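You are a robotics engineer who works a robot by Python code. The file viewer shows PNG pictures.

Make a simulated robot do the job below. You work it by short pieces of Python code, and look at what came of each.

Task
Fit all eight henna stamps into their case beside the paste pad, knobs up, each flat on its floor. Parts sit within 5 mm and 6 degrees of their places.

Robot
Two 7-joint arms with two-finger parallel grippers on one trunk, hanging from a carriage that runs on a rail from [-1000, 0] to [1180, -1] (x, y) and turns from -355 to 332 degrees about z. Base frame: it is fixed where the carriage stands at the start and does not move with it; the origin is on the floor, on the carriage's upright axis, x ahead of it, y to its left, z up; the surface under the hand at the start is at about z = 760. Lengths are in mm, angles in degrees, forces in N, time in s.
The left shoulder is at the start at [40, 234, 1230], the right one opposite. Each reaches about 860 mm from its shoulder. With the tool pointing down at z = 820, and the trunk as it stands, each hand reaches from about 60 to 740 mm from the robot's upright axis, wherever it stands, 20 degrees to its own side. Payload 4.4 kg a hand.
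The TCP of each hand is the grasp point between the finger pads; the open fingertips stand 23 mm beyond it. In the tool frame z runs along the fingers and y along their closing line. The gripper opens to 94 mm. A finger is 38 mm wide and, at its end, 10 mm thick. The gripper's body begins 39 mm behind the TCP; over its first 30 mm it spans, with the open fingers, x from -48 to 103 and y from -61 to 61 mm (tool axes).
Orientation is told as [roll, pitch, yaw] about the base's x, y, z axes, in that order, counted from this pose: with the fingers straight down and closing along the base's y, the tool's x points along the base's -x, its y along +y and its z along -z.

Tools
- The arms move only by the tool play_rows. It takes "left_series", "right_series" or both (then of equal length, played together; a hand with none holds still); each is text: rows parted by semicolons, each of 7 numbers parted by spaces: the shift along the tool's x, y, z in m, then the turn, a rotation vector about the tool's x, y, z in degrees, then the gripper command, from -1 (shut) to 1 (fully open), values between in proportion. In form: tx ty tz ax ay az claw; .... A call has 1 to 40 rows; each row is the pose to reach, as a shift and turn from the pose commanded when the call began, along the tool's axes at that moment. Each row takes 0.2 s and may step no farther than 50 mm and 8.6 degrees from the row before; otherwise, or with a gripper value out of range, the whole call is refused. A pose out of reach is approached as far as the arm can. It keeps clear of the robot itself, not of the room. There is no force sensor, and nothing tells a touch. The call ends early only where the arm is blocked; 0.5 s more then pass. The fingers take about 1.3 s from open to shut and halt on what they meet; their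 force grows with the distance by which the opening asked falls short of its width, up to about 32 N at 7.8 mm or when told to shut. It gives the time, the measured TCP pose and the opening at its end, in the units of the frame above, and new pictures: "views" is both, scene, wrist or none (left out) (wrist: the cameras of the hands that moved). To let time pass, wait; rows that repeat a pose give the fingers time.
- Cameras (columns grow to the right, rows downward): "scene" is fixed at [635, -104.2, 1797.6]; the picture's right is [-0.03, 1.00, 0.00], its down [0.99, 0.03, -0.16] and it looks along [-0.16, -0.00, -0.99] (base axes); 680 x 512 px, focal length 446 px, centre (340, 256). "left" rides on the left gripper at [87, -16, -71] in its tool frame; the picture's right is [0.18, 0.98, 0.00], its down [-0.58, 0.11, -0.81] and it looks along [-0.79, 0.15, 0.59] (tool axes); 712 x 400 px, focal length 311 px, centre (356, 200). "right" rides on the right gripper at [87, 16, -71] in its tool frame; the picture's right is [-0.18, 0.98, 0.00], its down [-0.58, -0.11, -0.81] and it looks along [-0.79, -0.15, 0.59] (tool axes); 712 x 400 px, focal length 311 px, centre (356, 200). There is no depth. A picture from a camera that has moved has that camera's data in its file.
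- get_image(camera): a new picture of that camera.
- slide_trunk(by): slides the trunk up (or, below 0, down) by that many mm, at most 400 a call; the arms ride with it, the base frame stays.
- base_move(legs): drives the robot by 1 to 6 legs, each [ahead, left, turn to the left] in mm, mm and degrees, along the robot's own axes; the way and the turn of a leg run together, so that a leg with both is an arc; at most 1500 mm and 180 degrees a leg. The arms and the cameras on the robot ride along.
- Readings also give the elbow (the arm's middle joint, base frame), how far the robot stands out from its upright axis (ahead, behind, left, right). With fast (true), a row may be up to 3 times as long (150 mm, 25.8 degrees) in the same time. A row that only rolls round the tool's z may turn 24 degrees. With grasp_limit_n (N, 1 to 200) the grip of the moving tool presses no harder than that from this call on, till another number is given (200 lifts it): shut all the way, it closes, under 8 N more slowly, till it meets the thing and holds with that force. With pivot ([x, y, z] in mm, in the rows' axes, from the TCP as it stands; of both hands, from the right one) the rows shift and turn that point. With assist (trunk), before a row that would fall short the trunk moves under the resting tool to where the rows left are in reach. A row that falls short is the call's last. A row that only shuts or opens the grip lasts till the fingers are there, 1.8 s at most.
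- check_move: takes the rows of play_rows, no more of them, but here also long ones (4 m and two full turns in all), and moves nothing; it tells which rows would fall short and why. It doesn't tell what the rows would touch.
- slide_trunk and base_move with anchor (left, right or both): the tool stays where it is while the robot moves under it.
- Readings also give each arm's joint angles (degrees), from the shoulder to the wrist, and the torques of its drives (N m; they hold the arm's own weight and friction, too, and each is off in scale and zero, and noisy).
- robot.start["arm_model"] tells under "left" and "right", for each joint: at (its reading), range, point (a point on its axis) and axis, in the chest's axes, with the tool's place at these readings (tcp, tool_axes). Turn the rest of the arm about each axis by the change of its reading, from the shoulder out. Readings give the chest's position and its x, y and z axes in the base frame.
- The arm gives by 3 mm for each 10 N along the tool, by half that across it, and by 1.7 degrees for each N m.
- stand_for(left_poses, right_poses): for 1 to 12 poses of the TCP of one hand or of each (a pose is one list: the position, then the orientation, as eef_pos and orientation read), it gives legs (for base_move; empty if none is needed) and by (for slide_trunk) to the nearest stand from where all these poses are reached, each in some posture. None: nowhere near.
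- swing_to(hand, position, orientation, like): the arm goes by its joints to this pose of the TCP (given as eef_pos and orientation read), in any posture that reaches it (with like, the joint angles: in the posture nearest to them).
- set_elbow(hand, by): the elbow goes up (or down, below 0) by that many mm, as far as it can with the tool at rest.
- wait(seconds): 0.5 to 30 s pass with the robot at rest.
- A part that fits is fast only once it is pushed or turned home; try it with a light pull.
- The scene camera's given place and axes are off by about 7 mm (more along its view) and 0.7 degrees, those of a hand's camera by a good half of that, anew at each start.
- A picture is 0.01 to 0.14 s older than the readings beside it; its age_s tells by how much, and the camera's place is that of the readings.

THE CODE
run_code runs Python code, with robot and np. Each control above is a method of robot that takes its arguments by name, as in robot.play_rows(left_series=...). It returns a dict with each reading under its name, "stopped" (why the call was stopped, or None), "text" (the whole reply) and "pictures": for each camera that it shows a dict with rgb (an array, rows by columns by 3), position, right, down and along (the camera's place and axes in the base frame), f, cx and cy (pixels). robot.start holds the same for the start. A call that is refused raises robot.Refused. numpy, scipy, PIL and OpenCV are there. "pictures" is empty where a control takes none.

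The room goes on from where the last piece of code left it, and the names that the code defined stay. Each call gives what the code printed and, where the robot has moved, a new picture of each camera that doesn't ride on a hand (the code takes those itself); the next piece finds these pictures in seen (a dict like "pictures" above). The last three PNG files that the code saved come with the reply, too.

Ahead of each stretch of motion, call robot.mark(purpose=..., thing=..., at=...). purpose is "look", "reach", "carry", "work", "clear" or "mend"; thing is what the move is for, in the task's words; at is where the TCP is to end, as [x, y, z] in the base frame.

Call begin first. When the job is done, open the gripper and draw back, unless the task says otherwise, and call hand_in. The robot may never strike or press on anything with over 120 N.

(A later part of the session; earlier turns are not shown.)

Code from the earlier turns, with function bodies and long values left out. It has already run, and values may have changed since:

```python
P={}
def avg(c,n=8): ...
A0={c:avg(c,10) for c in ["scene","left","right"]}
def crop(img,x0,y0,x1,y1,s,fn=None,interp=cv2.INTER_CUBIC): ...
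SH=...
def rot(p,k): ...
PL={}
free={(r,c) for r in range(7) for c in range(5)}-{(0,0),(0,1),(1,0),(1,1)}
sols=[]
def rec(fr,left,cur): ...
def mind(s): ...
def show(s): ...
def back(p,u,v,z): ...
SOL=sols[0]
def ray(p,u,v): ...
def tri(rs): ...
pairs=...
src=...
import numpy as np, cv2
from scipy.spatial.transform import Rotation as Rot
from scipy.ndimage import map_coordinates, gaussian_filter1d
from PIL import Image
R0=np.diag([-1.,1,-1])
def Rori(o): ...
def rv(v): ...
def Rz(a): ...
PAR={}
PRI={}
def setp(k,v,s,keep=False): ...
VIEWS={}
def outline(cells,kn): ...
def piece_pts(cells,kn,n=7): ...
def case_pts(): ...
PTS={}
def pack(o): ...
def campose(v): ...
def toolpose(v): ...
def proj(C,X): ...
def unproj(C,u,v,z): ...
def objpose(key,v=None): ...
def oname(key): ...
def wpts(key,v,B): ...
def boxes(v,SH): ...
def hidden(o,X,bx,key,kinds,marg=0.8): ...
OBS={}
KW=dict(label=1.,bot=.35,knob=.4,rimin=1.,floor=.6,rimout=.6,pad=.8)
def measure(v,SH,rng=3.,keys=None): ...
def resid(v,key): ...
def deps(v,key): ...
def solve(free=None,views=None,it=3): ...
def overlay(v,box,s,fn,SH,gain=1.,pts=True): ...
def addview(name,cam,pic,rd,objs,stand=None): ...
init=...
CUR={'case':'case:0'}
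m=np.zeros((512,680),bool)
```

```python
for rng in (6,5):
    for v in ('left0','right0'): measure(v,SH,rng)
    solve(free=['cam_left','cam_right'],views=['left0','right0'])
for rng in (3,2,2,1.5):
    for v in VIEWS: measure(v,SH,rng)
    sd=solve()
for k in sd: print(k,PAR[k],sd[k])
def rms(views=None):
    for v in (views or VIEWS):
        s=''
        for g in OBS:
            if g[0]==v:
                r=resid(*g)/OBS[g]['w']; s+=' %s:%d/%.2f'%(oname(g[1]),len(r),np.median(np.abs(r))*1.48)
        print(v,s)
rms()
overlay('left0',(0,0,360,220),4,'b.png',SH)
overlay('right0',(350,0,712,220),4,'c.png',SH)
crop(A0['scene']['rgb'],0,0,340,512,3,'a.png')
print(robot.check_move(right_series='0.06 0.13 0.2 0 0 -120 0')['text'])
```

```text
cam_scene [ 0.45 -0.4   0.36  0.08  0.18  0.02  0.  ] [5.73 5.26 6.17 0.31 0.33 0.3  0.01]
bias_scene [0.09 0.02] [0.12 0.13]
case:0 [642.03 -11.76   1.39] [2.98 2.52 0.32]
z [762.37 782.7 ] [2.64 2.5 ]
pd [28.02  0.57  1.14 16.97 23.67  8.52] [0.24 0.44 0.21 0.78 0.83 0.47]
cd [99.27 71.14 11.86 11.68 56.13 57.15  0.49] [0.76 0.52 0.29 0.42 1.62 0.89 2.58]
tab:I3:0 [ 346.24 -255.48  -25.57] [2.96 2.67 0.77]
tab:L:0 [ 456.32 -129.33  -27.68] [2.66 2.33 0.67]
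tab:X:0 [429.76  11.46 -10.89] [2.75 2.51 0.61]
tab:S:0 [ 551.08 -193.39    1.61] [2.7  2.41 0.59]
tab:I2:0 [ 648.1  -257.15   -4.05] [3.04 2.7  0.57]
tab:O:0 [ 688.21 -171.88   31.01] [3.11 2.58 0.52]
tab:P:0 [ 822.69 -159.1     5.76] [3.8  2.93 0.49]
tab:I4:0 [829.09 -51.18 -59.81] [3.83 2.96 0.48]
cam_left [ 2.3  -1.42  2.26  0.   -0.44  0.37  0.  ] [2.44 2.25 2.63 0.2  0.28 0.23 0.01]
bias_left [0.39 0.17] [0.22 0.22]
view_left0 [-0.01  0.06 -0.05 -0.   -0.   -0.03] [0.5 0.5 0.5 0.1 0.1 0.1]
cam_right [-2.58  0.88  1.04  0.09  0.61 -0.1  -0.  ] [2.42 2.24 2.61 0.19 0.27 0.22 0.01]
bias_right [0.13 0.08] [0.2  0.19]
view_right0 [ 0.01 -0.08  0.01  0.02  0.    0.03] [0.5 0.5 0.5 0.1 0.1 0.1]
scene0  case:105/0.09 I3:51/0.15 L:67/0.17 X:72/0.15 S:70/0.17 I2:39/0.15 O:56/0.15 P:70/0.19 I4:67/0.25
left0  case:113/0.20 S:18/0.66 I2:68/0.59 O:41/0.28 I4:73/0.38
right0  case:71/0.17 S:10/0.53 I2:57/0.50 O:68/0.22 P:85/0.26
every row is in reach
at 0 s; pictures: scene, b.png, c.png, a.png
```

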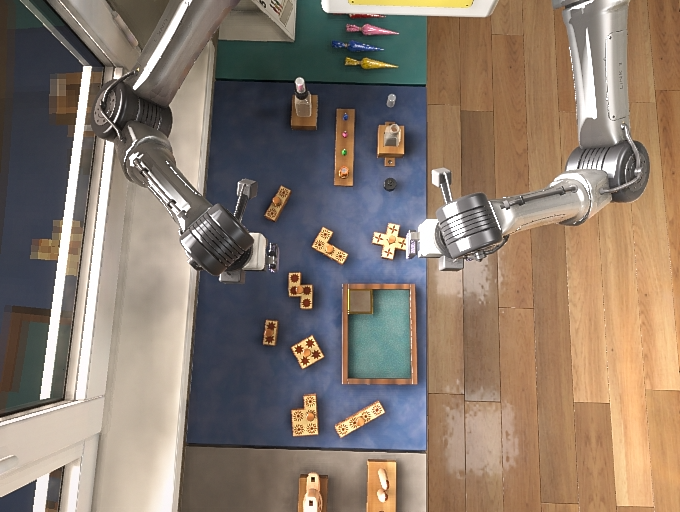

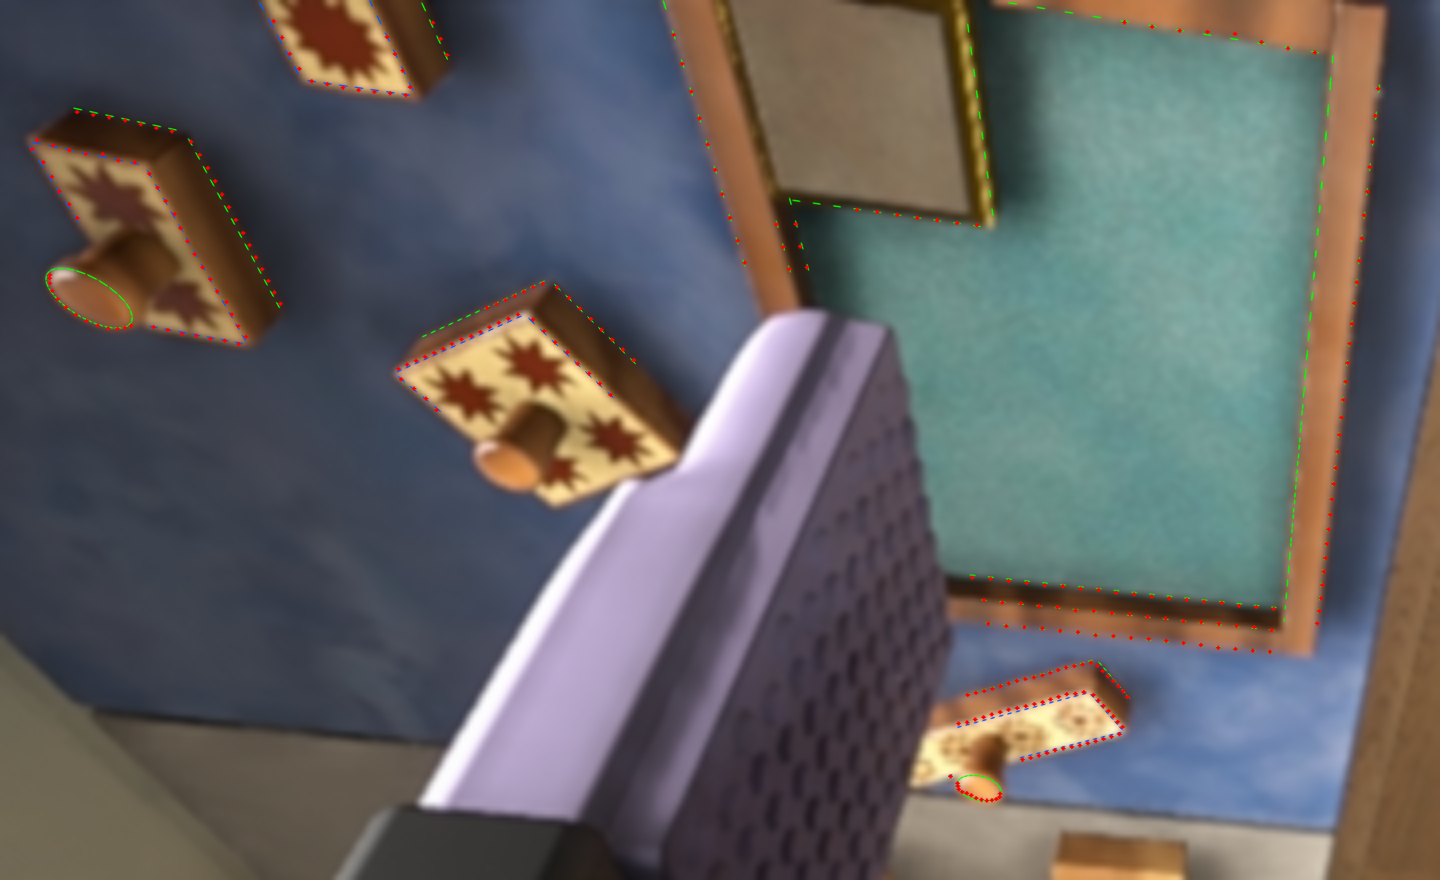

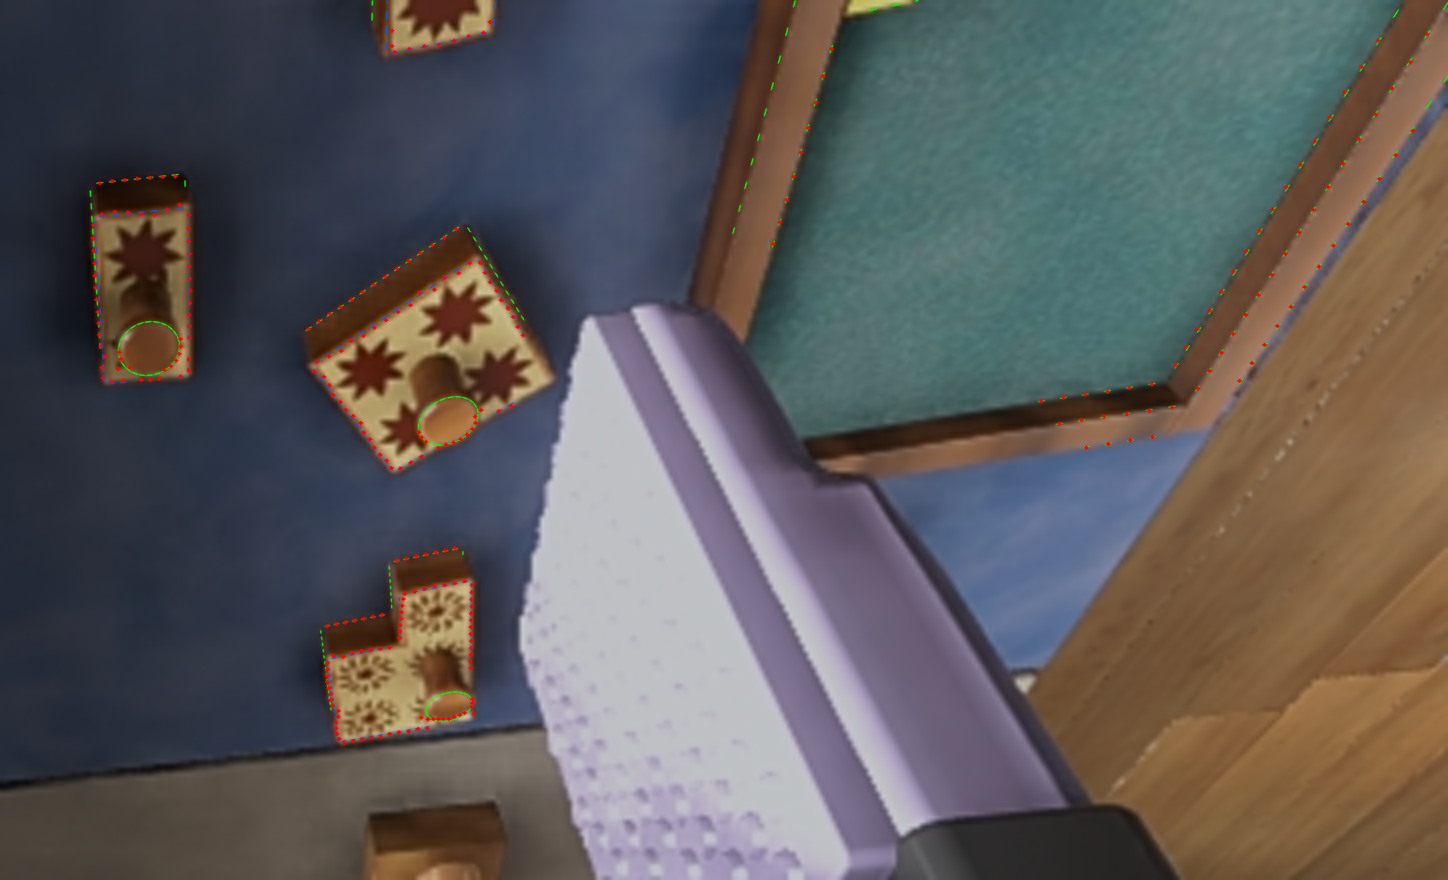

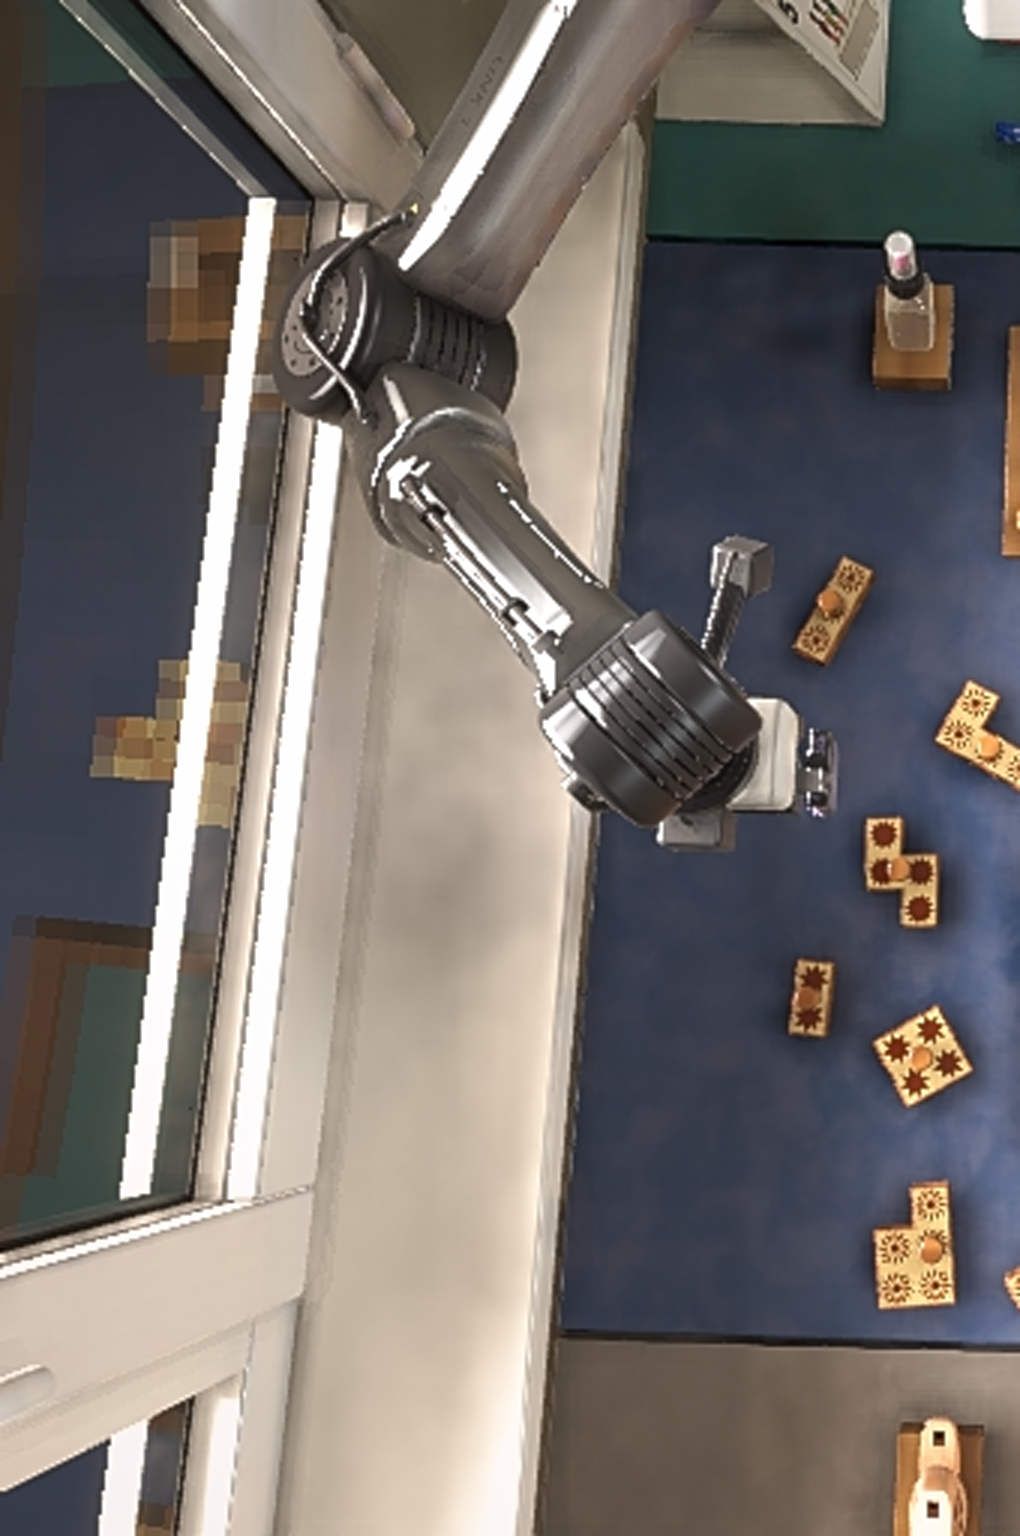

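```python
from scipy.optimize import least_squares
AM=robot.start['arm_model']['right']
def fk(q,AM=AM):
    R=np.eye(3);p=np.zeros(3);pts=[]
    for i in range(7):
        a=np.array(AM['axis'][i]);c=np.array(AM['point'][i]);pts.append(R@c+p)
        E=rv(a/np.linalg.norm(a)*(q[i]-AM['at'][i]));p=p+R@(c-E@c);R=R@E
    return R@np.array(AM['tcp'])+p,R@np.array(AM['tool_axes']).T,pts
lo,hi=np.array(AM['range']).T
def ik(pos,yaw,b,h,t,j2,q0):
    C=np.array([b,0,1230+t]);Rc=Rz(h);pt=Rc.T@(np.array(pos)-C);Rt=Rc.T@Rori([0,0,yaw])
    def f(q):
        p,R,_=fk(q);return np.r_[p-pt,Rot.from_matrix(R@Rt.T).as_rotvec()*200,(q[1]-j2)*.05]
    s=least_squares(f,np.clip(q0,lo+1,hi-1),bounds=(lo,hi))
    return s.x,np.abs(s.fun[:6]).max(),C+Rc@fk(s.x)[2][3]
def target(n,off=(0,0)):
    k,kn=SOL[n][1],SOL[n][2];c=PAR[CUR['case']];pitch=PAR['pd'][0]
    p=c[:2]+Rz(c[2])[:2,:2]@(np.array([(kn[0]-3)*pitch,(kn[1]-2)*pitch])+off)
    return np.array([p[0],p[1],(c[2]+90*k+180)%360-180])
for n,y0,y1 in [('L',120,-31),('I3',-27,0),('S',0,0),('I2',0,5),('X',-12,0),('P',120,26),('I4',57,26)]:
    for pos,y in ((PAR[CUR[n]][:2],y0),(target(n)[:2],y1)):
        s=n+' '+str(pos.round())
        for j2 in (15,45):
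            q,e,el=ik([*pos,806],y,110,45,150,j2,[10,j2,-20,70,20,-70,-y])
            s+='  | %s e%.1f el%s'%(q.round().astype(int),e,el.round().astype(int))
        print(s)
```

```text
L [ 456. -129.]  | [-38  15   5 113  16 -76 -74] e0.0 el[ 236 -346 1075]  | [-32  45 -22 113  23 -65 -39] e0.0 el[ 399 -405 1134]
L [557.  14.]  | [-11  15  -3  98  14 -86  81] e0.0 el[ 346 -230 1018]  | [  5  45 -46  98  36 -70 116] e0.0 el[ 513 -281 1102]
I3 [ 346. -255.]  | [-61  15   8 115  17 -55  71] e0.0 el[ 162 -422 1180]  | [-58  45 -18 115   7 -47 115] e0.0 el[ 334 -472 1212]
I3 [614. -12.]  | [ -7  15   5  92  15 -87  41] e0.0 el[ 364 -218 1018]  | [  2  45 -35  92  40 -70  73] e0.0 el[ 508 -290 1104]
S [ 551. -193.]  | [-31  15  22 104  24 -79  28] e0.0 el[ 267 -328 1058]  | [-37  45  -4 104  37 -61  59] e0.0 el[ 396 -418 1148]
S [613.  30.]  | [ -3  15  -1  90  15 -87  46] e0.0 el[ 382 -196 1017]  | [ 13  45 -48  90  42 -68  79] e0.0 el[ 538 -255 1110]
I2 [ 648. -257.]  | [-17  15  40  88  22 -84   6] e0.0 el[ 328 -278 1032]  | [-32  45   7  87  49 -62  37] e0.0 el[ 414 -406 1141]
I2 [711.  46.]  | [ 11  15   5  71  14 -84  31] e0.0 el[ 446 -136 1032]  | [ 30  45 -61  71  57 -61  64] e0.0 el[ 586 -202 1140]
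X [430.  11.]  | [-22  15 -16 110   7 -84  77] e0.0 el[ 290 -277 1031]  | [  7  45 -66 110  25 -71 120] e0.0 el[ 510 -277 1099]
X [669.  17.]  | [  3  15   5  82  15 -86  38] e0.0 el[ 409 -174 1021]  | [ 15  45 -44  82  47 -67  70] e0.0 el[ 546 -248 1115]
P [ 823. -159.]  | [  29   15   64   49  -20  -76 -134] e0.0 el[ 520  -97 1075]  | [ 13  45 -16  49  53 -65 -95] e0.0 el[ 552 -256 1123]
P [699. -38.]  | [  2  15  15  79  14 -86   1] e0.0 el[ 409 -181 1022]  | [  6  45 -29  79  46 -68  32] e0.0 el[ 524 -276 1109]
I4 [829. -51.]  | [ 29  15  40  44  -8 -75 -52] e0.0 el[ 523  -83 1080]  | [ 33  45 -55  44  70 -57 -19] e0.0 el[ 599 -191 1154]
I4 [726. -24.]  | [  8  15  16  73  12 -85   0] e0.0 el[ 434 -157 1028]  | [ 13  45 -35  73  49 -67  30] e0.0 el[ 546 -252 1116]
at 0 s; pictures: none, as the robot has not moved
```

```python
def brief(r):
    print(r['stopped'],'t',r['time_s'],'pos',r['right_eef_pos'],'ori',r['right_orientation'],'w',r['right_grip_width'],'elbow',r['right_elbow'],'q',r['right_joint angles'],'chest',r['chest position'],'base',r['robot x, y, heading'])
robot.mark(purpose='reach',thing='L-shaped henna stamp',at=[456,-129,806])
r=robot.base_move(legs=[[0,0,45],[72,-72,0]]); brief(r); print(r['text'][:300])
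if not r['stopped']:
    r=robot.slide_trunk(by=150,anchor='right'); brief(r)
RD=r
print(r['text'])
```

```text
None t 3.5 pos [661.3, 181.2, 1042.6] ori [-0.1, 0.1, 45.2] w 94.1 elbow [636.9, -119.8, 1076.0] q [54.4, 41.2, -43.0, 103.3, 67.3, -115.2, 45.9] chest [102.3, -0.2, 1230.5] base [102.9, 0.0, 45.1]
time_s: 3.5
left_eef_pos: [399.9, 399.7, 1032.8]
left_orientation: [-0.1, -0.1, 45.2]
left_grip_width: 93.7
left_joint angles: [60.4, 20.6, -57.3, 103.9, 65.8, -115.2, 69.8]
left_joint torques: [18.3, 0.61, 4.56, 1.46, 0.21, -0.22, -0.07]
left_elbow: [114.9, 500.0, 1067.8]
right_eef_pos: [661.3, 181
None t 6.5 pos [661.7, 180.9, 1043.1] ori [0.0, 0.1, 45.2] w 94.1 elbow [610.3, -138.0, 1171.1] q [42.5, 40.4, -48.6, 96.2, 56.3, -98.6, 40.2] chest [100.0, 0.2, 1379.3] base [103.3, 0.0, 45.1]
time_s: 6.5
left_eef_pos: [399.7, 397.2, 1181.9]
left_orientation: [-0.1, -0.1, 45.2]
left_grip_width: 93.7
left_joint angles: [60.5, 20.6, -57.4, 103.9, 65.9, -115.1, 69.9]
left_joint torques: [18.46, 0.91, 5.01, 1.6, 0.29, -0.31, 0.02]
left_elbow: [112.0, 497.6, 1215.6]
right_eef_pos: [661.7, 180.9, 1043.1]
right_orientation: [0.0, 0.1, 45.2]
right_grip_width: 94.1
right_joint angles: [42.5, 40.4, -48.6, 96.2, 56.3, -98.6, 40.2]
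right_joint torques: [20.04, 4.53, 8.18, 4.68, 0.03, -0.19, -0.14]
right_elbow: [610.3, -138.0, 1171.1]
trunk travel left (down, up): [-597.0, 173.0]
robot x, y, heading: [103.3, 0.0, 45.1]
stands out: [577.0, 94.0, 416.0, 544.0]
chest position: [100.0, 0.2, 1379.3]
chest axes: [[0.7047, 0.7095, -0.0001], [-0.7095, 0.7047, 0.0], [0.0001, 0.0001, 1.0]]
at 6 s; pictures: scene
```

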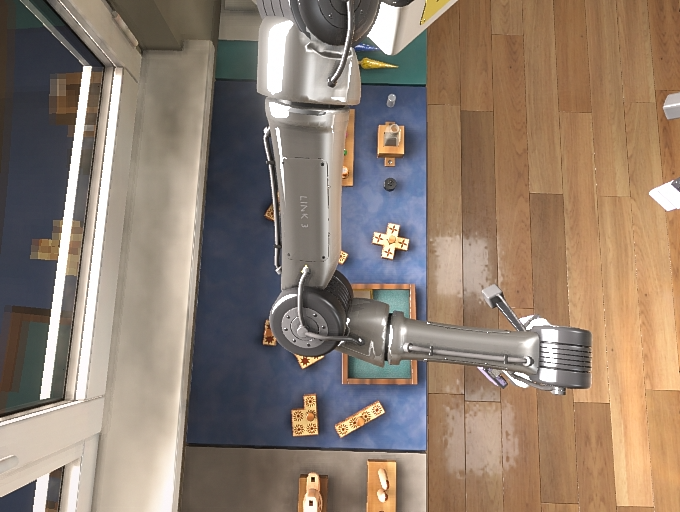

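```python
CMD=dict(p=np.array(RD['right_eef_pos'],float),yaw=45.2,tilt=np.zeros(2),w=94.)
def Rcmd(yaw,tilt): return rv([tilt[0],tilt[1],0])@Rz(yaw)@R0
def sm(s,a=0,b=1):
    x=np.clip((s-a)/(b-a),0,1); return x*x*(3-2*x)
def rows_of(poses):
    R=Rcmd(CMD['yaw'],CMD['tilt']);out=[]
    for p,yaw,tilt,w in poses:
        t=R.T@(np.array(p)-CMD['p'])/1000; a=np.degrees(Rot.from_matrix(R.T@Rcmd(yaw,tilt)).as_rotvec())
        out.append('%.5f %.5f %.5f %.3f %.3f %.3f %.3f'%(*t,*a,np.clip(w/47-1,-1,1)))
    return '; '.join(out)
def curve(fn,vmax=40,amax=8.0,nmin=3):
    for N in range(nmin,80):
        ps=[fn(s) for s in np.linspace(0,1,N+1)]
        if max(np.linalg.norm(a[0]-b[0]) for a,b in zip(ps,ps[1:]))<=vmax and max(abs(a[1]-b[1]) for a,b in zip(ps,ps[1:]))<=amax: return ps[1:]
def trap(s,a=0,b=1,r=.25):
    x=np.clip((s-a)/(b-a),0,1);v=1/(1-r)
    return v*x*x/(2*r) if x<r else (1-v*(1-x)**2/(2*r) if x>1-r else v*(x-r/2))
LOG=[]
def play(poses,**kw):
    global RD
    assert len(poses)<=40,len(poses)
    s=rows_of(poses); c=robot.check_move(right_series=s)['text']
    if 'every row is in reach' not in c: print(c); raise RuntimeError('reach')
    RD=robot.play_rows(right_series=s,**kw)
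    p,yaw,tilt,w=poses[-1]; CMD.update(p=np.array(p,float),yaw=yaw,tilt=np.array(tilt,float),w=w)
    brief(RD); print('   rows',len(poses),'meas-cmd',np.array(RD['right_eef_pos'])-CMD['p'],round((RD['right_orientation'][2]-yaw+180)%360-180,2))
    LOG.append((dict(CMD),{k:v for k,v in RD.items() if k!='pictures'}))
    if RD['stopped']: print(RD['text'][:400]); raise RuntimeError('stopped')
    return RD
def shot(name,objs=None,n=6):
    pic=avg('right',n); addview(name,'right',pic,RD,objs or CUR.values()); return pic
def refine(v,free,rngs=(6,4,2.5,2),keys=None):
    for rng in rngs:
        measure(v,SH,rng,keys); sd=solve(free=free,views=[v])
    return sd
def full(rng=2,n=2,show=('cam_right','bias_right','z','pd','cd','case:0')):
    for i in range(n):
        for v in VIEWS: measure(v,SH,rng)
        sd=solve(it=2)
    for k in show: print(k,PAR[k],'+-',sd[k])
    return sd
p0=CMD['p'].copy();y0=CMD['yaw'];p1=np.array([*PAR[CUR['L']][:2],858.]);y1=120.
def fn(s):
    a=trap(s,0,.95);z=trap(s,0,1)
    return np.r_[p0[:2]+(p1-p0)[:2]*a,p0[2]+(p1[2]-p0[2])*z],y0+(y1-y0)*trap(s,0,.95),np.zeros(2),94+(36-94)*sm(s,0,.6)
robot.mark(purpose='reach',thing='L-shaped henna stamp',at=[456,-129,806])
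play(curve(fn))
shot('L_h')
overlay('L_h',(0,0,712,400),2,'a.png',SH)
```

```text
None t 9.9 pos [455.2, -129.6, 857.5] ori [0.0, -0.1, 120.1] w 35.5 elbow [547.7, -365.8, 1223.5] q [1.5, 70.0, -70.5, 122.4, 24.0, -56.0, -5.8] chest [100.0, 0.3, 1379.4] base [103.3, 0.0, 45.1]
   rows 15 meas-cmd [-1.12 -0.27 -0.5 ] 0.1
at 10 s; pictures: scene, a.png
```

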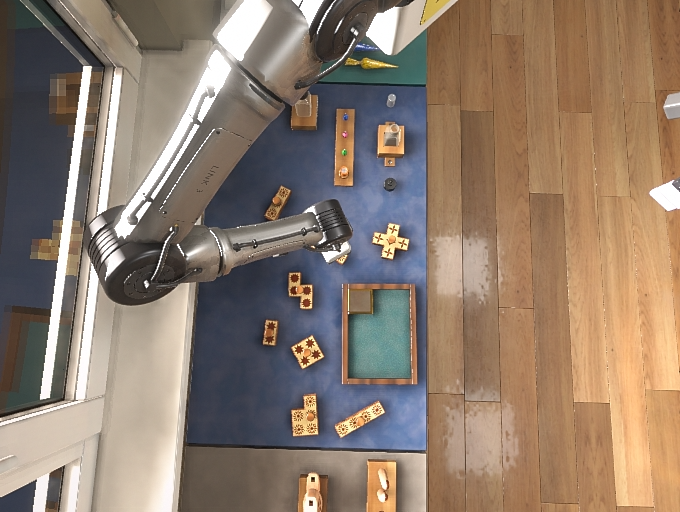

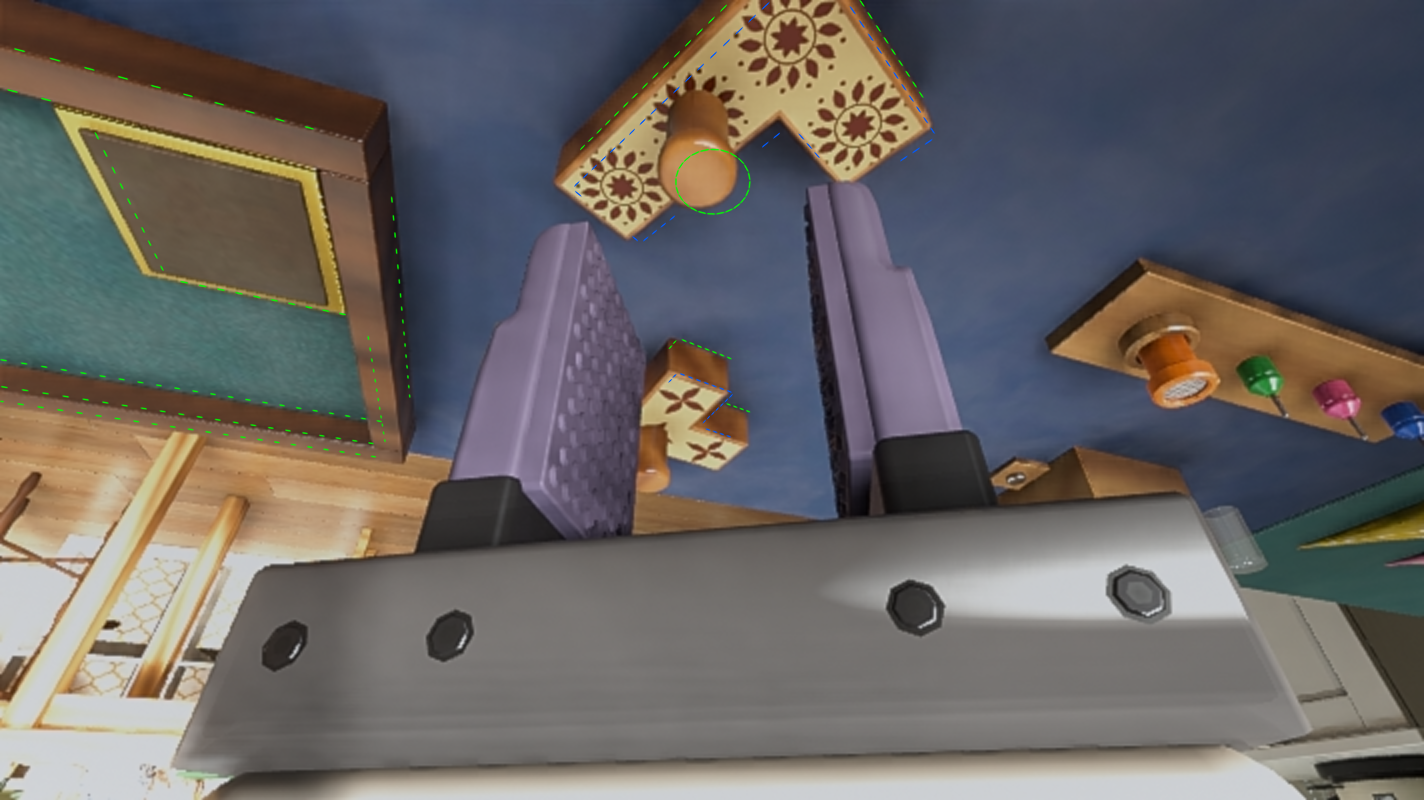

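```python
def lock(v,rngs=(10,8,5,3),s=(4,4,4,.6,.6,.6),keys=None):
    old=PRI['view_'+v]; PRI['view_'+v]=(old[0],np.array(s,float))
    refine(v,['view_'+v],rngs,keys); PRI['view_'+v]=old
    print('lock',v,PAR['view_'+v])
lock('L_h')
solve()
sd=full(3,1,()); sd=full(2,2)
for k in ('view_right0','view_L_h',CUR['L'],CUR['X']): print(k,PAR[k],sd[k])
rms()
overlay('L_h',(0,0,356,250),4,'a.png',SH,1.2)
overlay('L_h',(260,0,480,130),6,'b.png',SH,1.2)
```

```text
lock L_h [-2.87  0.46 -0.48 -0.14  0.5   0.45]
cam_right [-2.18  1.03  4.12  0.04  0.84 -0.02  0.  ] +- [0.73 1.64 1.26 0.14 0.24 0.18 0.01]
bias_right [0.23 0.34] +- [0.19 0.18]
z [763.06 782.85] +- [2.21 2.14]
pd [28.06  0.27  1.79 16.98 23.08  8.41] +- [0.19 0.35 0.14 0.68 0.71 0.35]
cd [99.2  71.11 11.84 11.76 56.82 57.22 -0.24] +- [0.57 0.4  0.27 0.27 0.64 0.83 0.68]
case:0 [643.94 -10.99   1.51] +- [1.5  1.55 0.3 ]
view_right0 [ 0.   -0.1   0.01 -0.01 -0.01  0.04] [0.5  0.5  0.48 0.09 0.09 0.09]
view_L_h [-0.05  0.03 -0.03 -0.03  0.03  0.  ] [0.5  0.5  0.48 0.09 0.09 0.09]
tab:L:0 [ 458.46 -128.37  -27.41] [0.74 0.78 0.36]
tab:X:0 [431.72  12.46 -11.  ] [1.3  1.47 0.56]
scene0  case:105/0.12 I3:51/0.16 L:67/0.19 X:72/0.17 S:70/0.15 I2:38/0.16 O:56/0.18 P:70/0.22 I4:67/0.22
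left0  case:111/0.20 S:19/0.42 I2:68/0.61 O:36/0.38 I4:77/0.44
right0  case:63/0.23 S:10/0.34 I2:56/0.70 O:68/0.45 P:83/0.31
L_h  case:72/0.21 L:67/0.88 X:30/0.71
at 10 s; pictures: a.png, b.png
```

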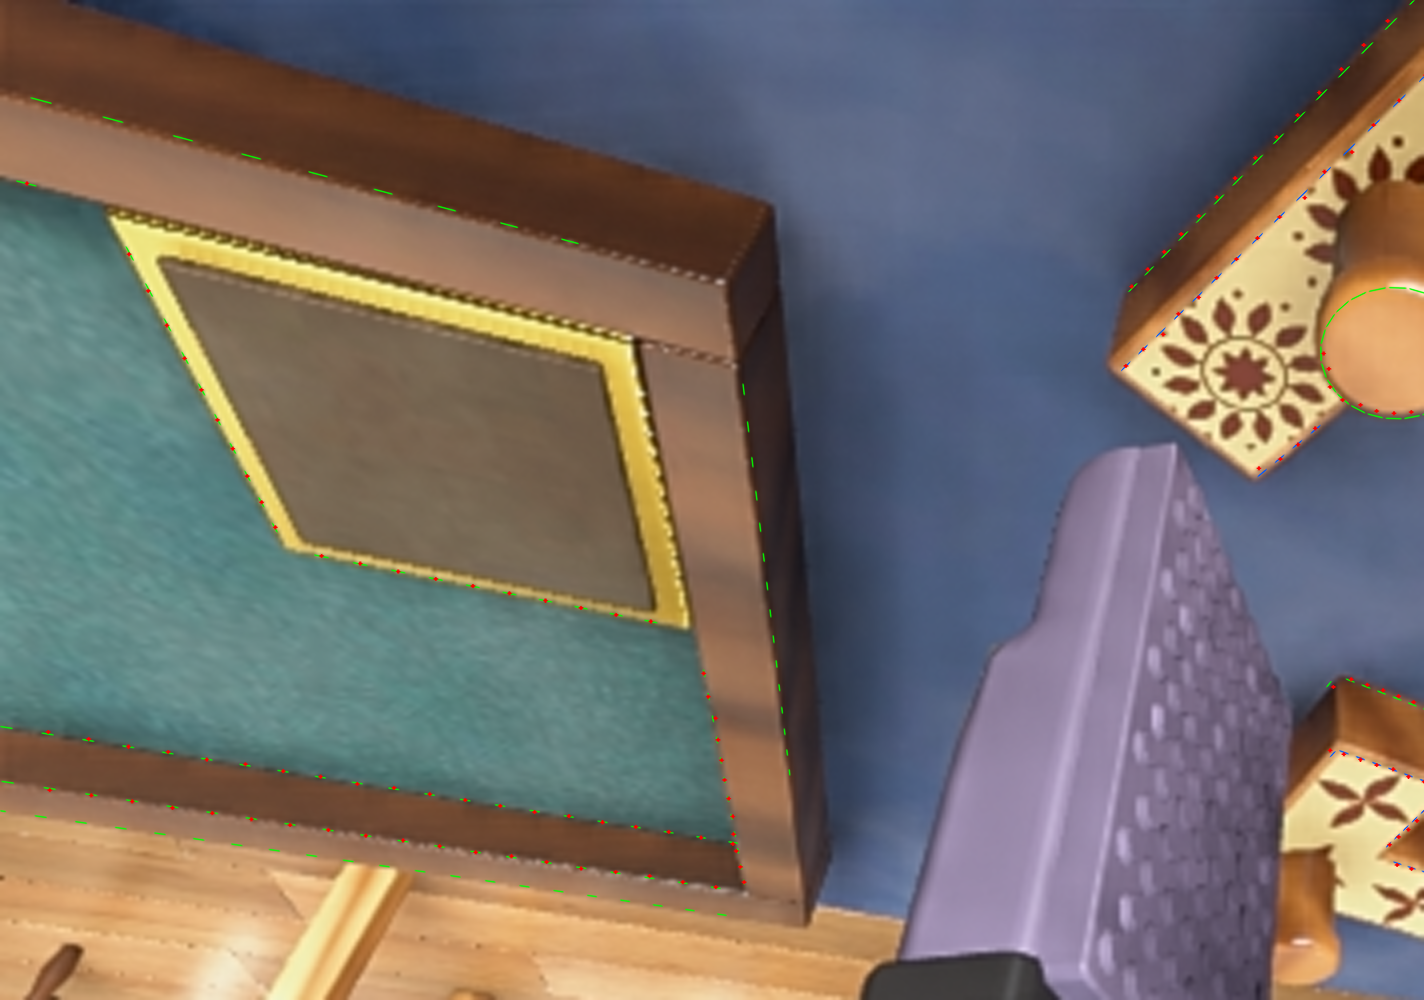

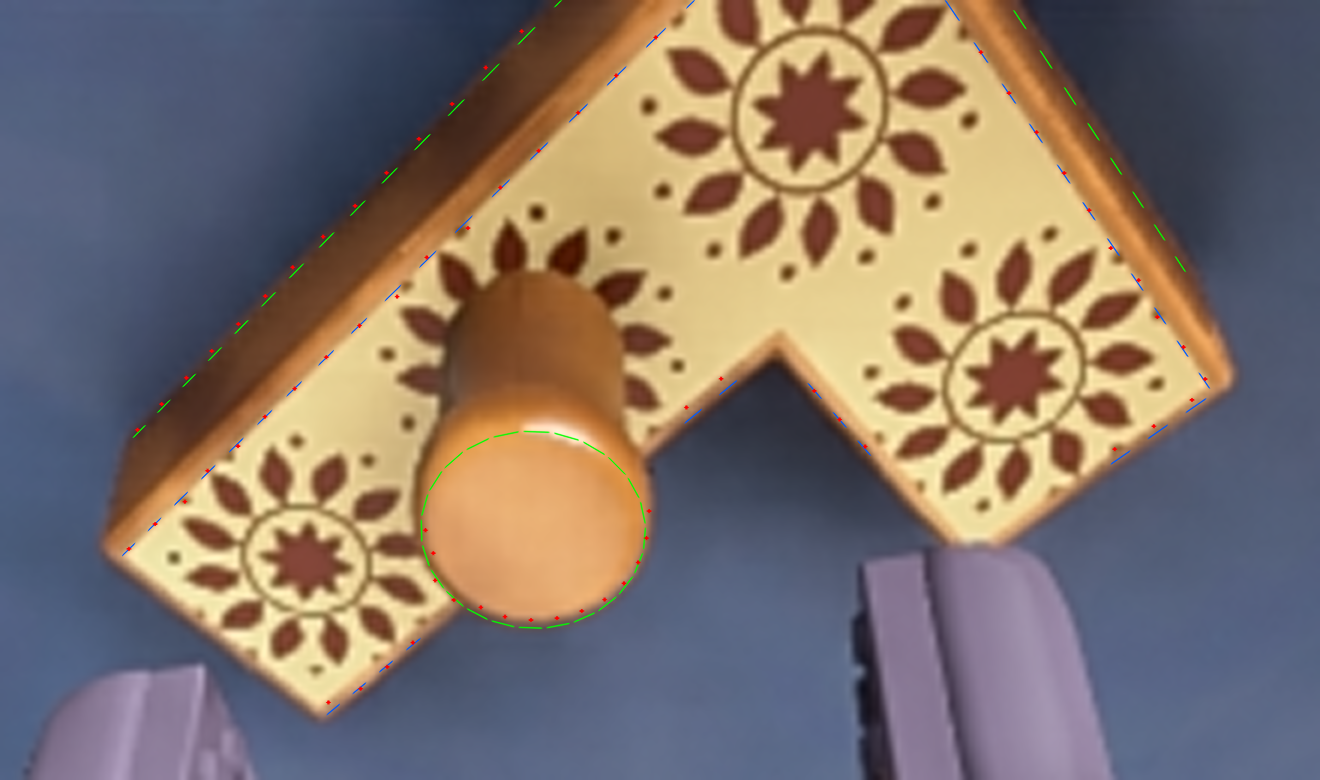

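```python
def resid(v,key):
    o=OBS[(v,key)];C=campose(v);X=wpts(key,v,o['B']); r=((proj(C,X)-o['m'])*o['n']).sum(1)
    b=PAR['bias_'+VIEWS[v]['cam']]
    if 'far' not in o:
        e=C[0]-X;d=np.linalg.norm(e,axis=1);Q=proj(C,X+(o['B'][:,2]*-1)@objpose(key,v)[1].T)-proj(C,X)
        ppm=np.abs((Q*o['n']).sum(1))+1e-6
        o['far']=np.clip((2.2-ppm)/1.4,0,1); o['w']=o['w']/np.where(o['k']=='label',1+.7*o['far'],1)
    r=r+(o['k']=='label')*(o['far']*np.where(o['face']>0,b[0],b[1]))
    return r*o['w']
for c in ('left','right','scene'): setp('bias_'+c,[0,0],[1,1],keep=True)
setp('pd',[28.1,.8,2.2,16,24,8.5],[1,.7,1,2,3,1],keep=True)
sd=full(2.5,3);rms()
tips=[('L_h',(403.8,94.3),1),('L_h',(293.8,110.7),-1),('right0',(497.5,79.3),1),('right0',(216,123.5),-1)]
def tipres(a):
    out=[]
    for v,uv,sg in tips:
        p,R=toolpose(v); X=p+R@np.array([a[0],a[3]+sg*(VIEWS[v]['grip']/2+a[1]),a[2]]); out+=list(proj(campose(v),X)[0]-uv)
    return np.array(out)
s=least_squares(tipres,[19,0,23,0]);print('tip x,dy,z,y0',s.x,s.fun)
print(PAR[CUR['L']])
overlay('L_h',(260,0,480,130),6,'b.png',SH,1.2)
crop(VIEWS['L_h']['img']*1.2,240,70,480,280,5,'a.png');
```

```text
cam_right [-2.24  0.67  4.07 -0.04  0.78 -0.01  0.  ] +- [0.81 1.68 1.3  0.15 0.24 0.19 0.01]
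bias_right [0.83 0.37] +- [0.3  0.31]
z [763.35 783.41] +- [2.25 2.18]
pd [27.78  0.48  1.92 17.88 22.2   8.71] +- [0.24 0.41 0.16 0.82 0.72 0.34]
cd [99.09 70.97 11.83 11.72 56.51 57.13 -0.28] +- [0.61 0.43 0.28 0.27 0.65 0.84 0.69]
case:0 [643.98 -11.87   1.51] +- [1.54 1.62 0.3 ]
scene0  case:105/0.11 I3:51/0.18 L:67/0.20 X:72/0.15 S:69/0.17 I2:38/0.16 O:56/0.19 P:70/0.19 I4:66/0.25
left0  case:112/0.23 S:19/0.42 I2:68/0.58 O:42/0.36 I4:73/0.26
right0  case:63/0.23 S:10/0.47 I2:55/0.74 O:70/0.28 P:83/0.26
L_h  case:72/0.17 L:68/0.41 X:30/0.54
tip x,dy,z,y0 [18.64  1.38 20.29 -0.82] [-0.87 -0.24 -0.93  0.2   0.82  0.4   0.97 -0.4 ]
[ 459.08 -129.29  -27.25]
at 10 s; pictures: b.png, a.png
```

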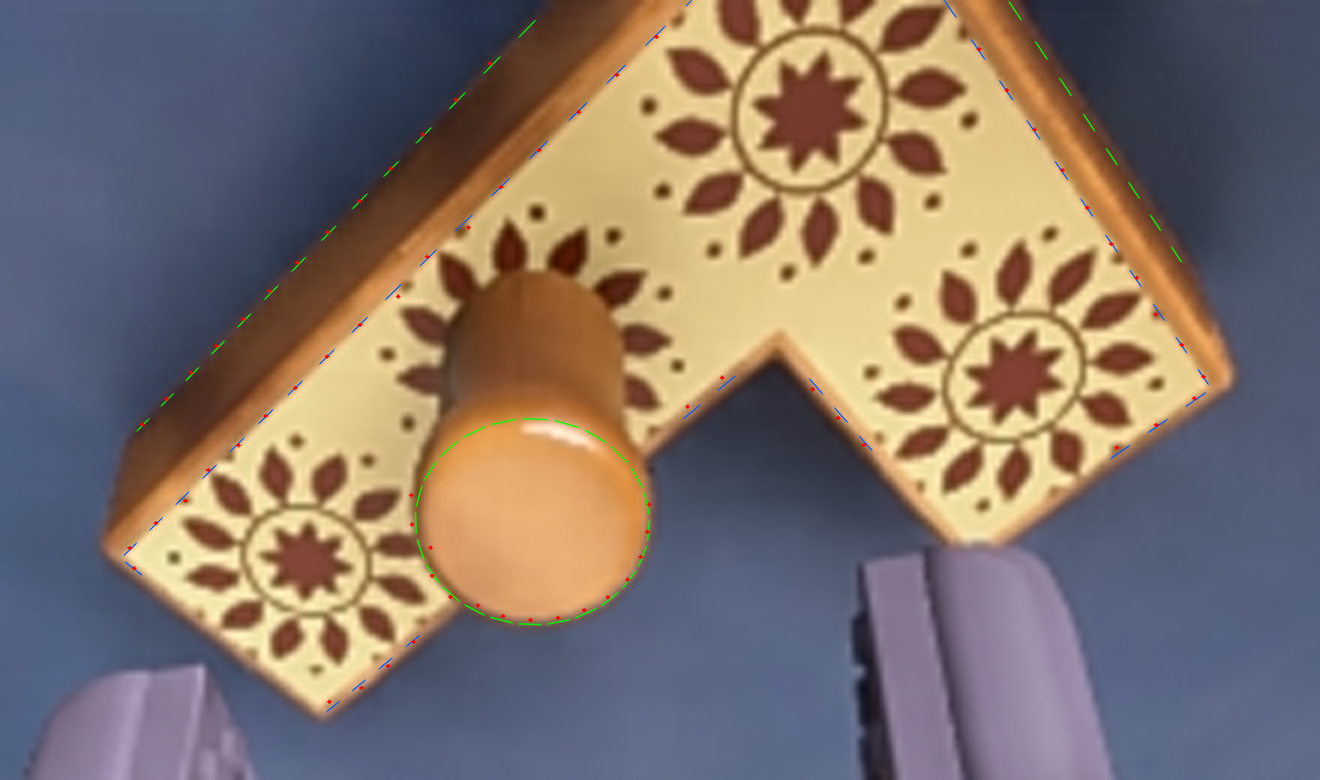

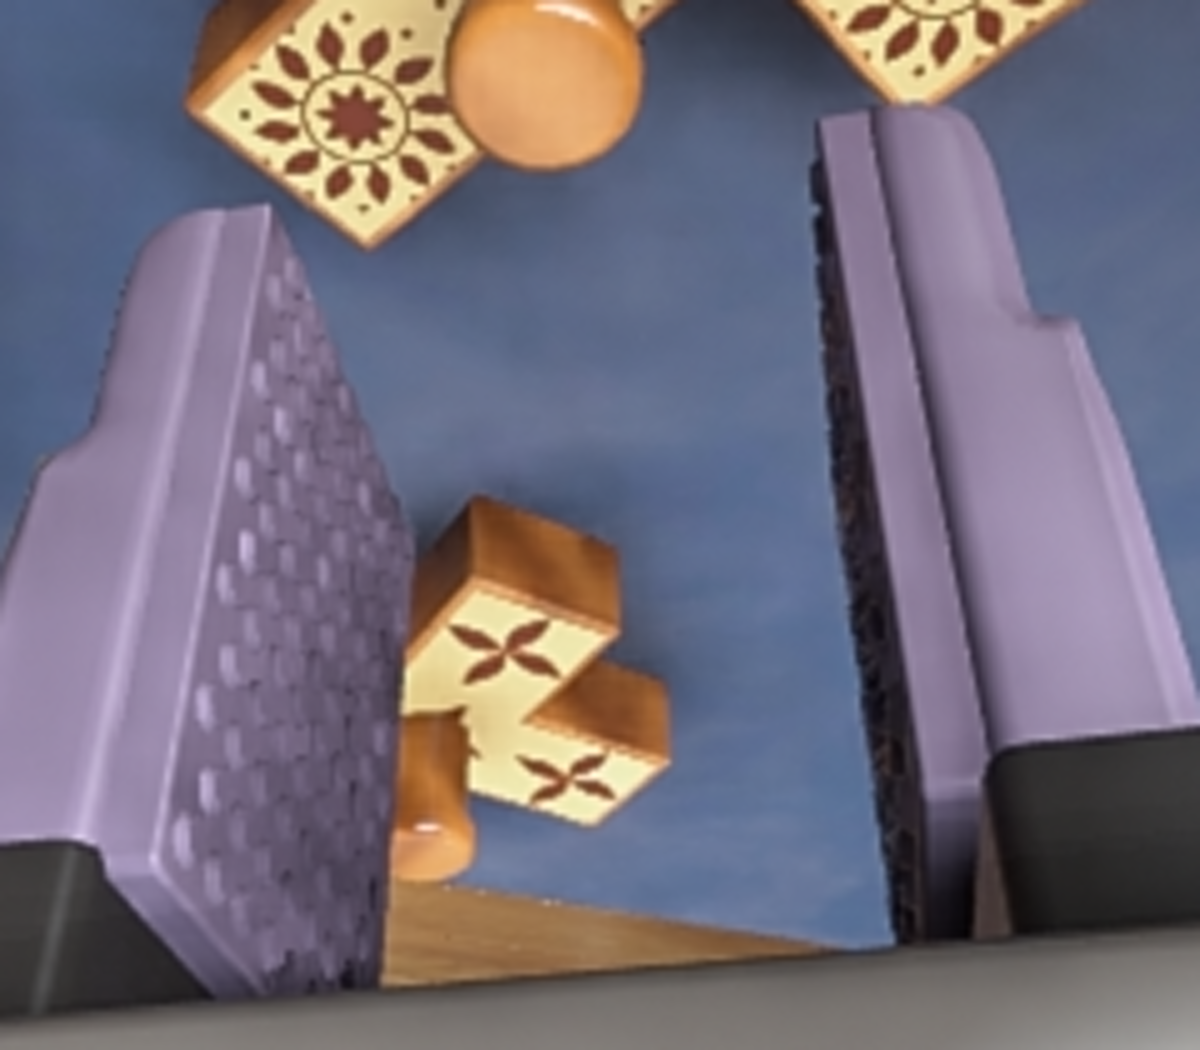

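```python
def line(p1,y1=None,w1=None,tilt1=None,vmax=22,nmin=3):
    p0=CMD['p'].copy();y0=CMD['yaw'];w0=CMD['w'];t0=CMD['tilt'].copy();p1=np.array(p1,float)
    y1=y0 if y1 is None else y1; w1=w0 if w1 is None else w1; t1=t0 if tilt1 is None else np.array(tilt1,float)
    def fn(s):
        a=sm(s,0,.7);z=sm(s)
        return np.r_[p0[:2]+(p1-p0)[:2]*a,p0[2]+(p1[2]-p0[2])*z],y0+(y1-y0)*a,t0+(t1-t0)*a,w0+(w1-w0)*a
    return curve(fn,vmax,nmin=nmin)
ps=line([459.3,-129.5,809],nmin=4)
ps+=[ps[-1],(*ps[-1][:3],0.)]
play(ps)
shot('L_g')
overlay('L_g',(140,0,600,260),3,'a.png',SH,1.2)
```

```text
None t 11.9 pos [459.5, -129.9, 807.4] ori [0.1, -0.2, 120.1] w 0.0 elbow [535.7, -354.1, 1193.8] q [1.3, 64.6, -71.2, 112.7, 23.4, -51.8, -8.2] chest [100.0, 0.3, 1379.4] base [103.3, 0.0, 45.1]
   rows 6 meas-cmd [ 0.2 -0.4 -1.6] 0.1
at 12 s; pictures: scene, a.png
```

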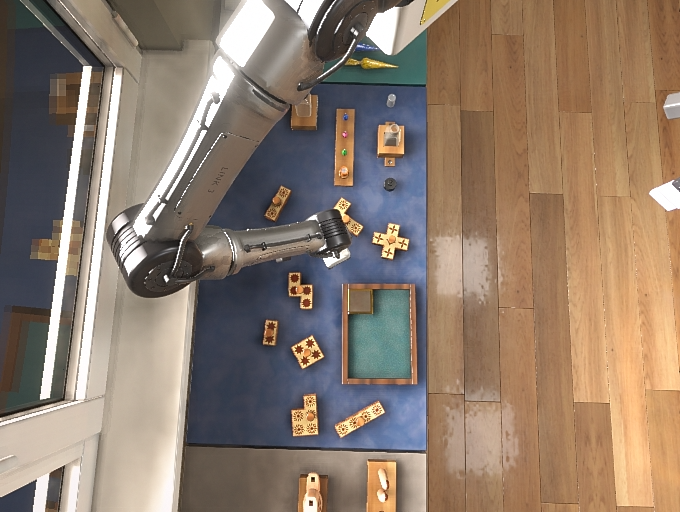

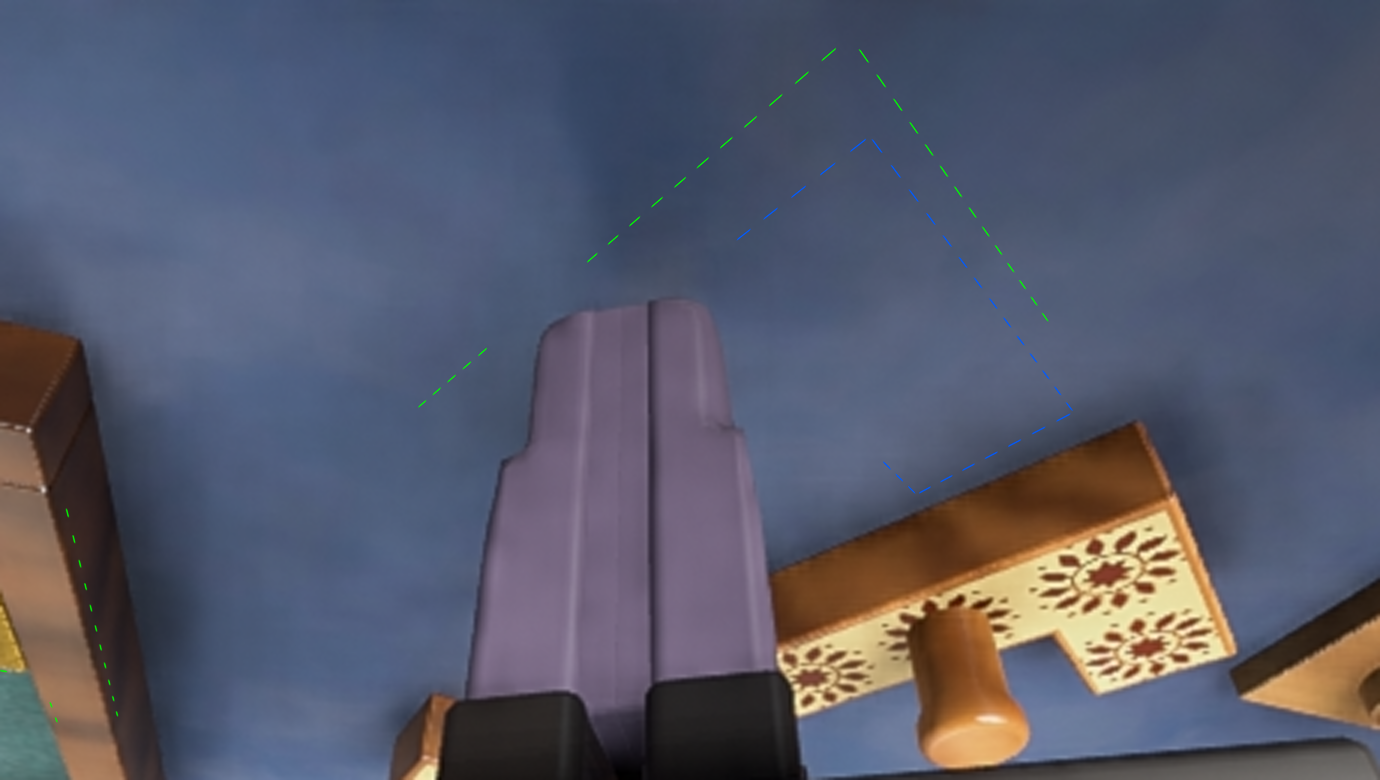

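```python
S1=avg('scene',4)
C=campose('L_g')
cs=[unproj(C,140+u/3,v/3,781.2) for u,v in [(1107,575),(812,678),(1147,647)]]
print(cs)
kn=(cs[0]+cs[1])/2; d=cs[1]-cs[0]; a=np.degrees(np.arctan2(d[1],d[0]))-90
print(kn,a,np.linalg.norm(d))
setp('tab:L:1',[kn[0],kn[1],a],[30,30,20]); CUR['L']='tab:L:1'
VIEWS['L_g']['objs']=list(CUR.values())
refine('L_g',['tab:L:1'],(5,3,2),keys=['tab:L:1'])
print(PAR['tab:L:1'])
overlay('L_g',(0,0,712,400),2,'a.png',SH,1.2)
im=np.hstack([crop(A0['scene']['rgb'],280,70,430,290,5),crop(S1['rgb'],280,70,430,290,5)]);Image.fromarray(im).save('b.png')
# finger's inner face outline in the tool frame
p,R=toolpose('L_h');C=campose('L_h')
for u,v in [(268,205),(410,510),(413,560),(380,990),(155,865)]:
    d=R.T@C[1]@np.array([(240+u/5-356)/C[2],(70+v/5-200)/C[2],1]);o=R.T@(C[0]-p);print((u,v),o+d*(-19.9-o[1])/d[1])
print(RD['text'])
```

```text
[array([ 375.07, -118.75,  781.2 ]), array([406.09, -72.91, 781.2 ]), array([ 352.06, -103.49,  781.2 ])]
[390.58 -95.83 781.2 ] -34.09108203118277 55.35054743259557
[389.98 -94.93 -33.74]
(268, 205) [ 18.17 -19.9   20.81]
(410, 510) [-19.36 -19.9   24.76]
(413, 560) [-21.34 -19.9   20.48]
(380, 990) [-20.89 -19.9  -21.22]
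(155, 865) [ 18.01 -19.9  -31.29]
time_s: 11.9
left_eef_pos: [399.8, 397.3, 1182.4]
left_orientation: [-0.1, -0.1, 45.2]
left_grip_width: 93.7
left_joint angles: [60.5, 20.6, -57.4, 103.9, 65.9, -115.2, 69.9]
left_joint torques: [18.1, 1.08, 4.46, 1.81, 0.22, -0.22, -0.02]
left_elbow: [113.7, 497.3, 1219.4]
right_eef_pos: [459.5, -129.9, 807.4]
right_orientation: [0.1, -0.2, 120.1]
right_grip_width: 0.0
right_joint angles: [1.3, 64.6, -71.2, 112.7, 23.4, -51.8, -8.2]
right_joint torques: [3.95, 11.38, 2.78, 5.08, -0.1, -0.14, -0.08]
right_elbow: [535.7, -354.1, 1193.8]
right joints allow a turn about the tool's z of: [270.0, -210.0]
trunk travel left (down, up): [-597.0, 173.0]
robot x, y, heading: [103.3, 0.0, 45.1]
stands out: [541.0, 94.0, 416.0, 636.0]
chest position: [100.0, 0.3, 1379.4]
chest axes: [[0.7047, 0.7095, 0.0], [-0.7095, 0.7047, 0.0], [0.0, 0.0, 1.0]]
at 12 s; pictures: a.png, b.png
```

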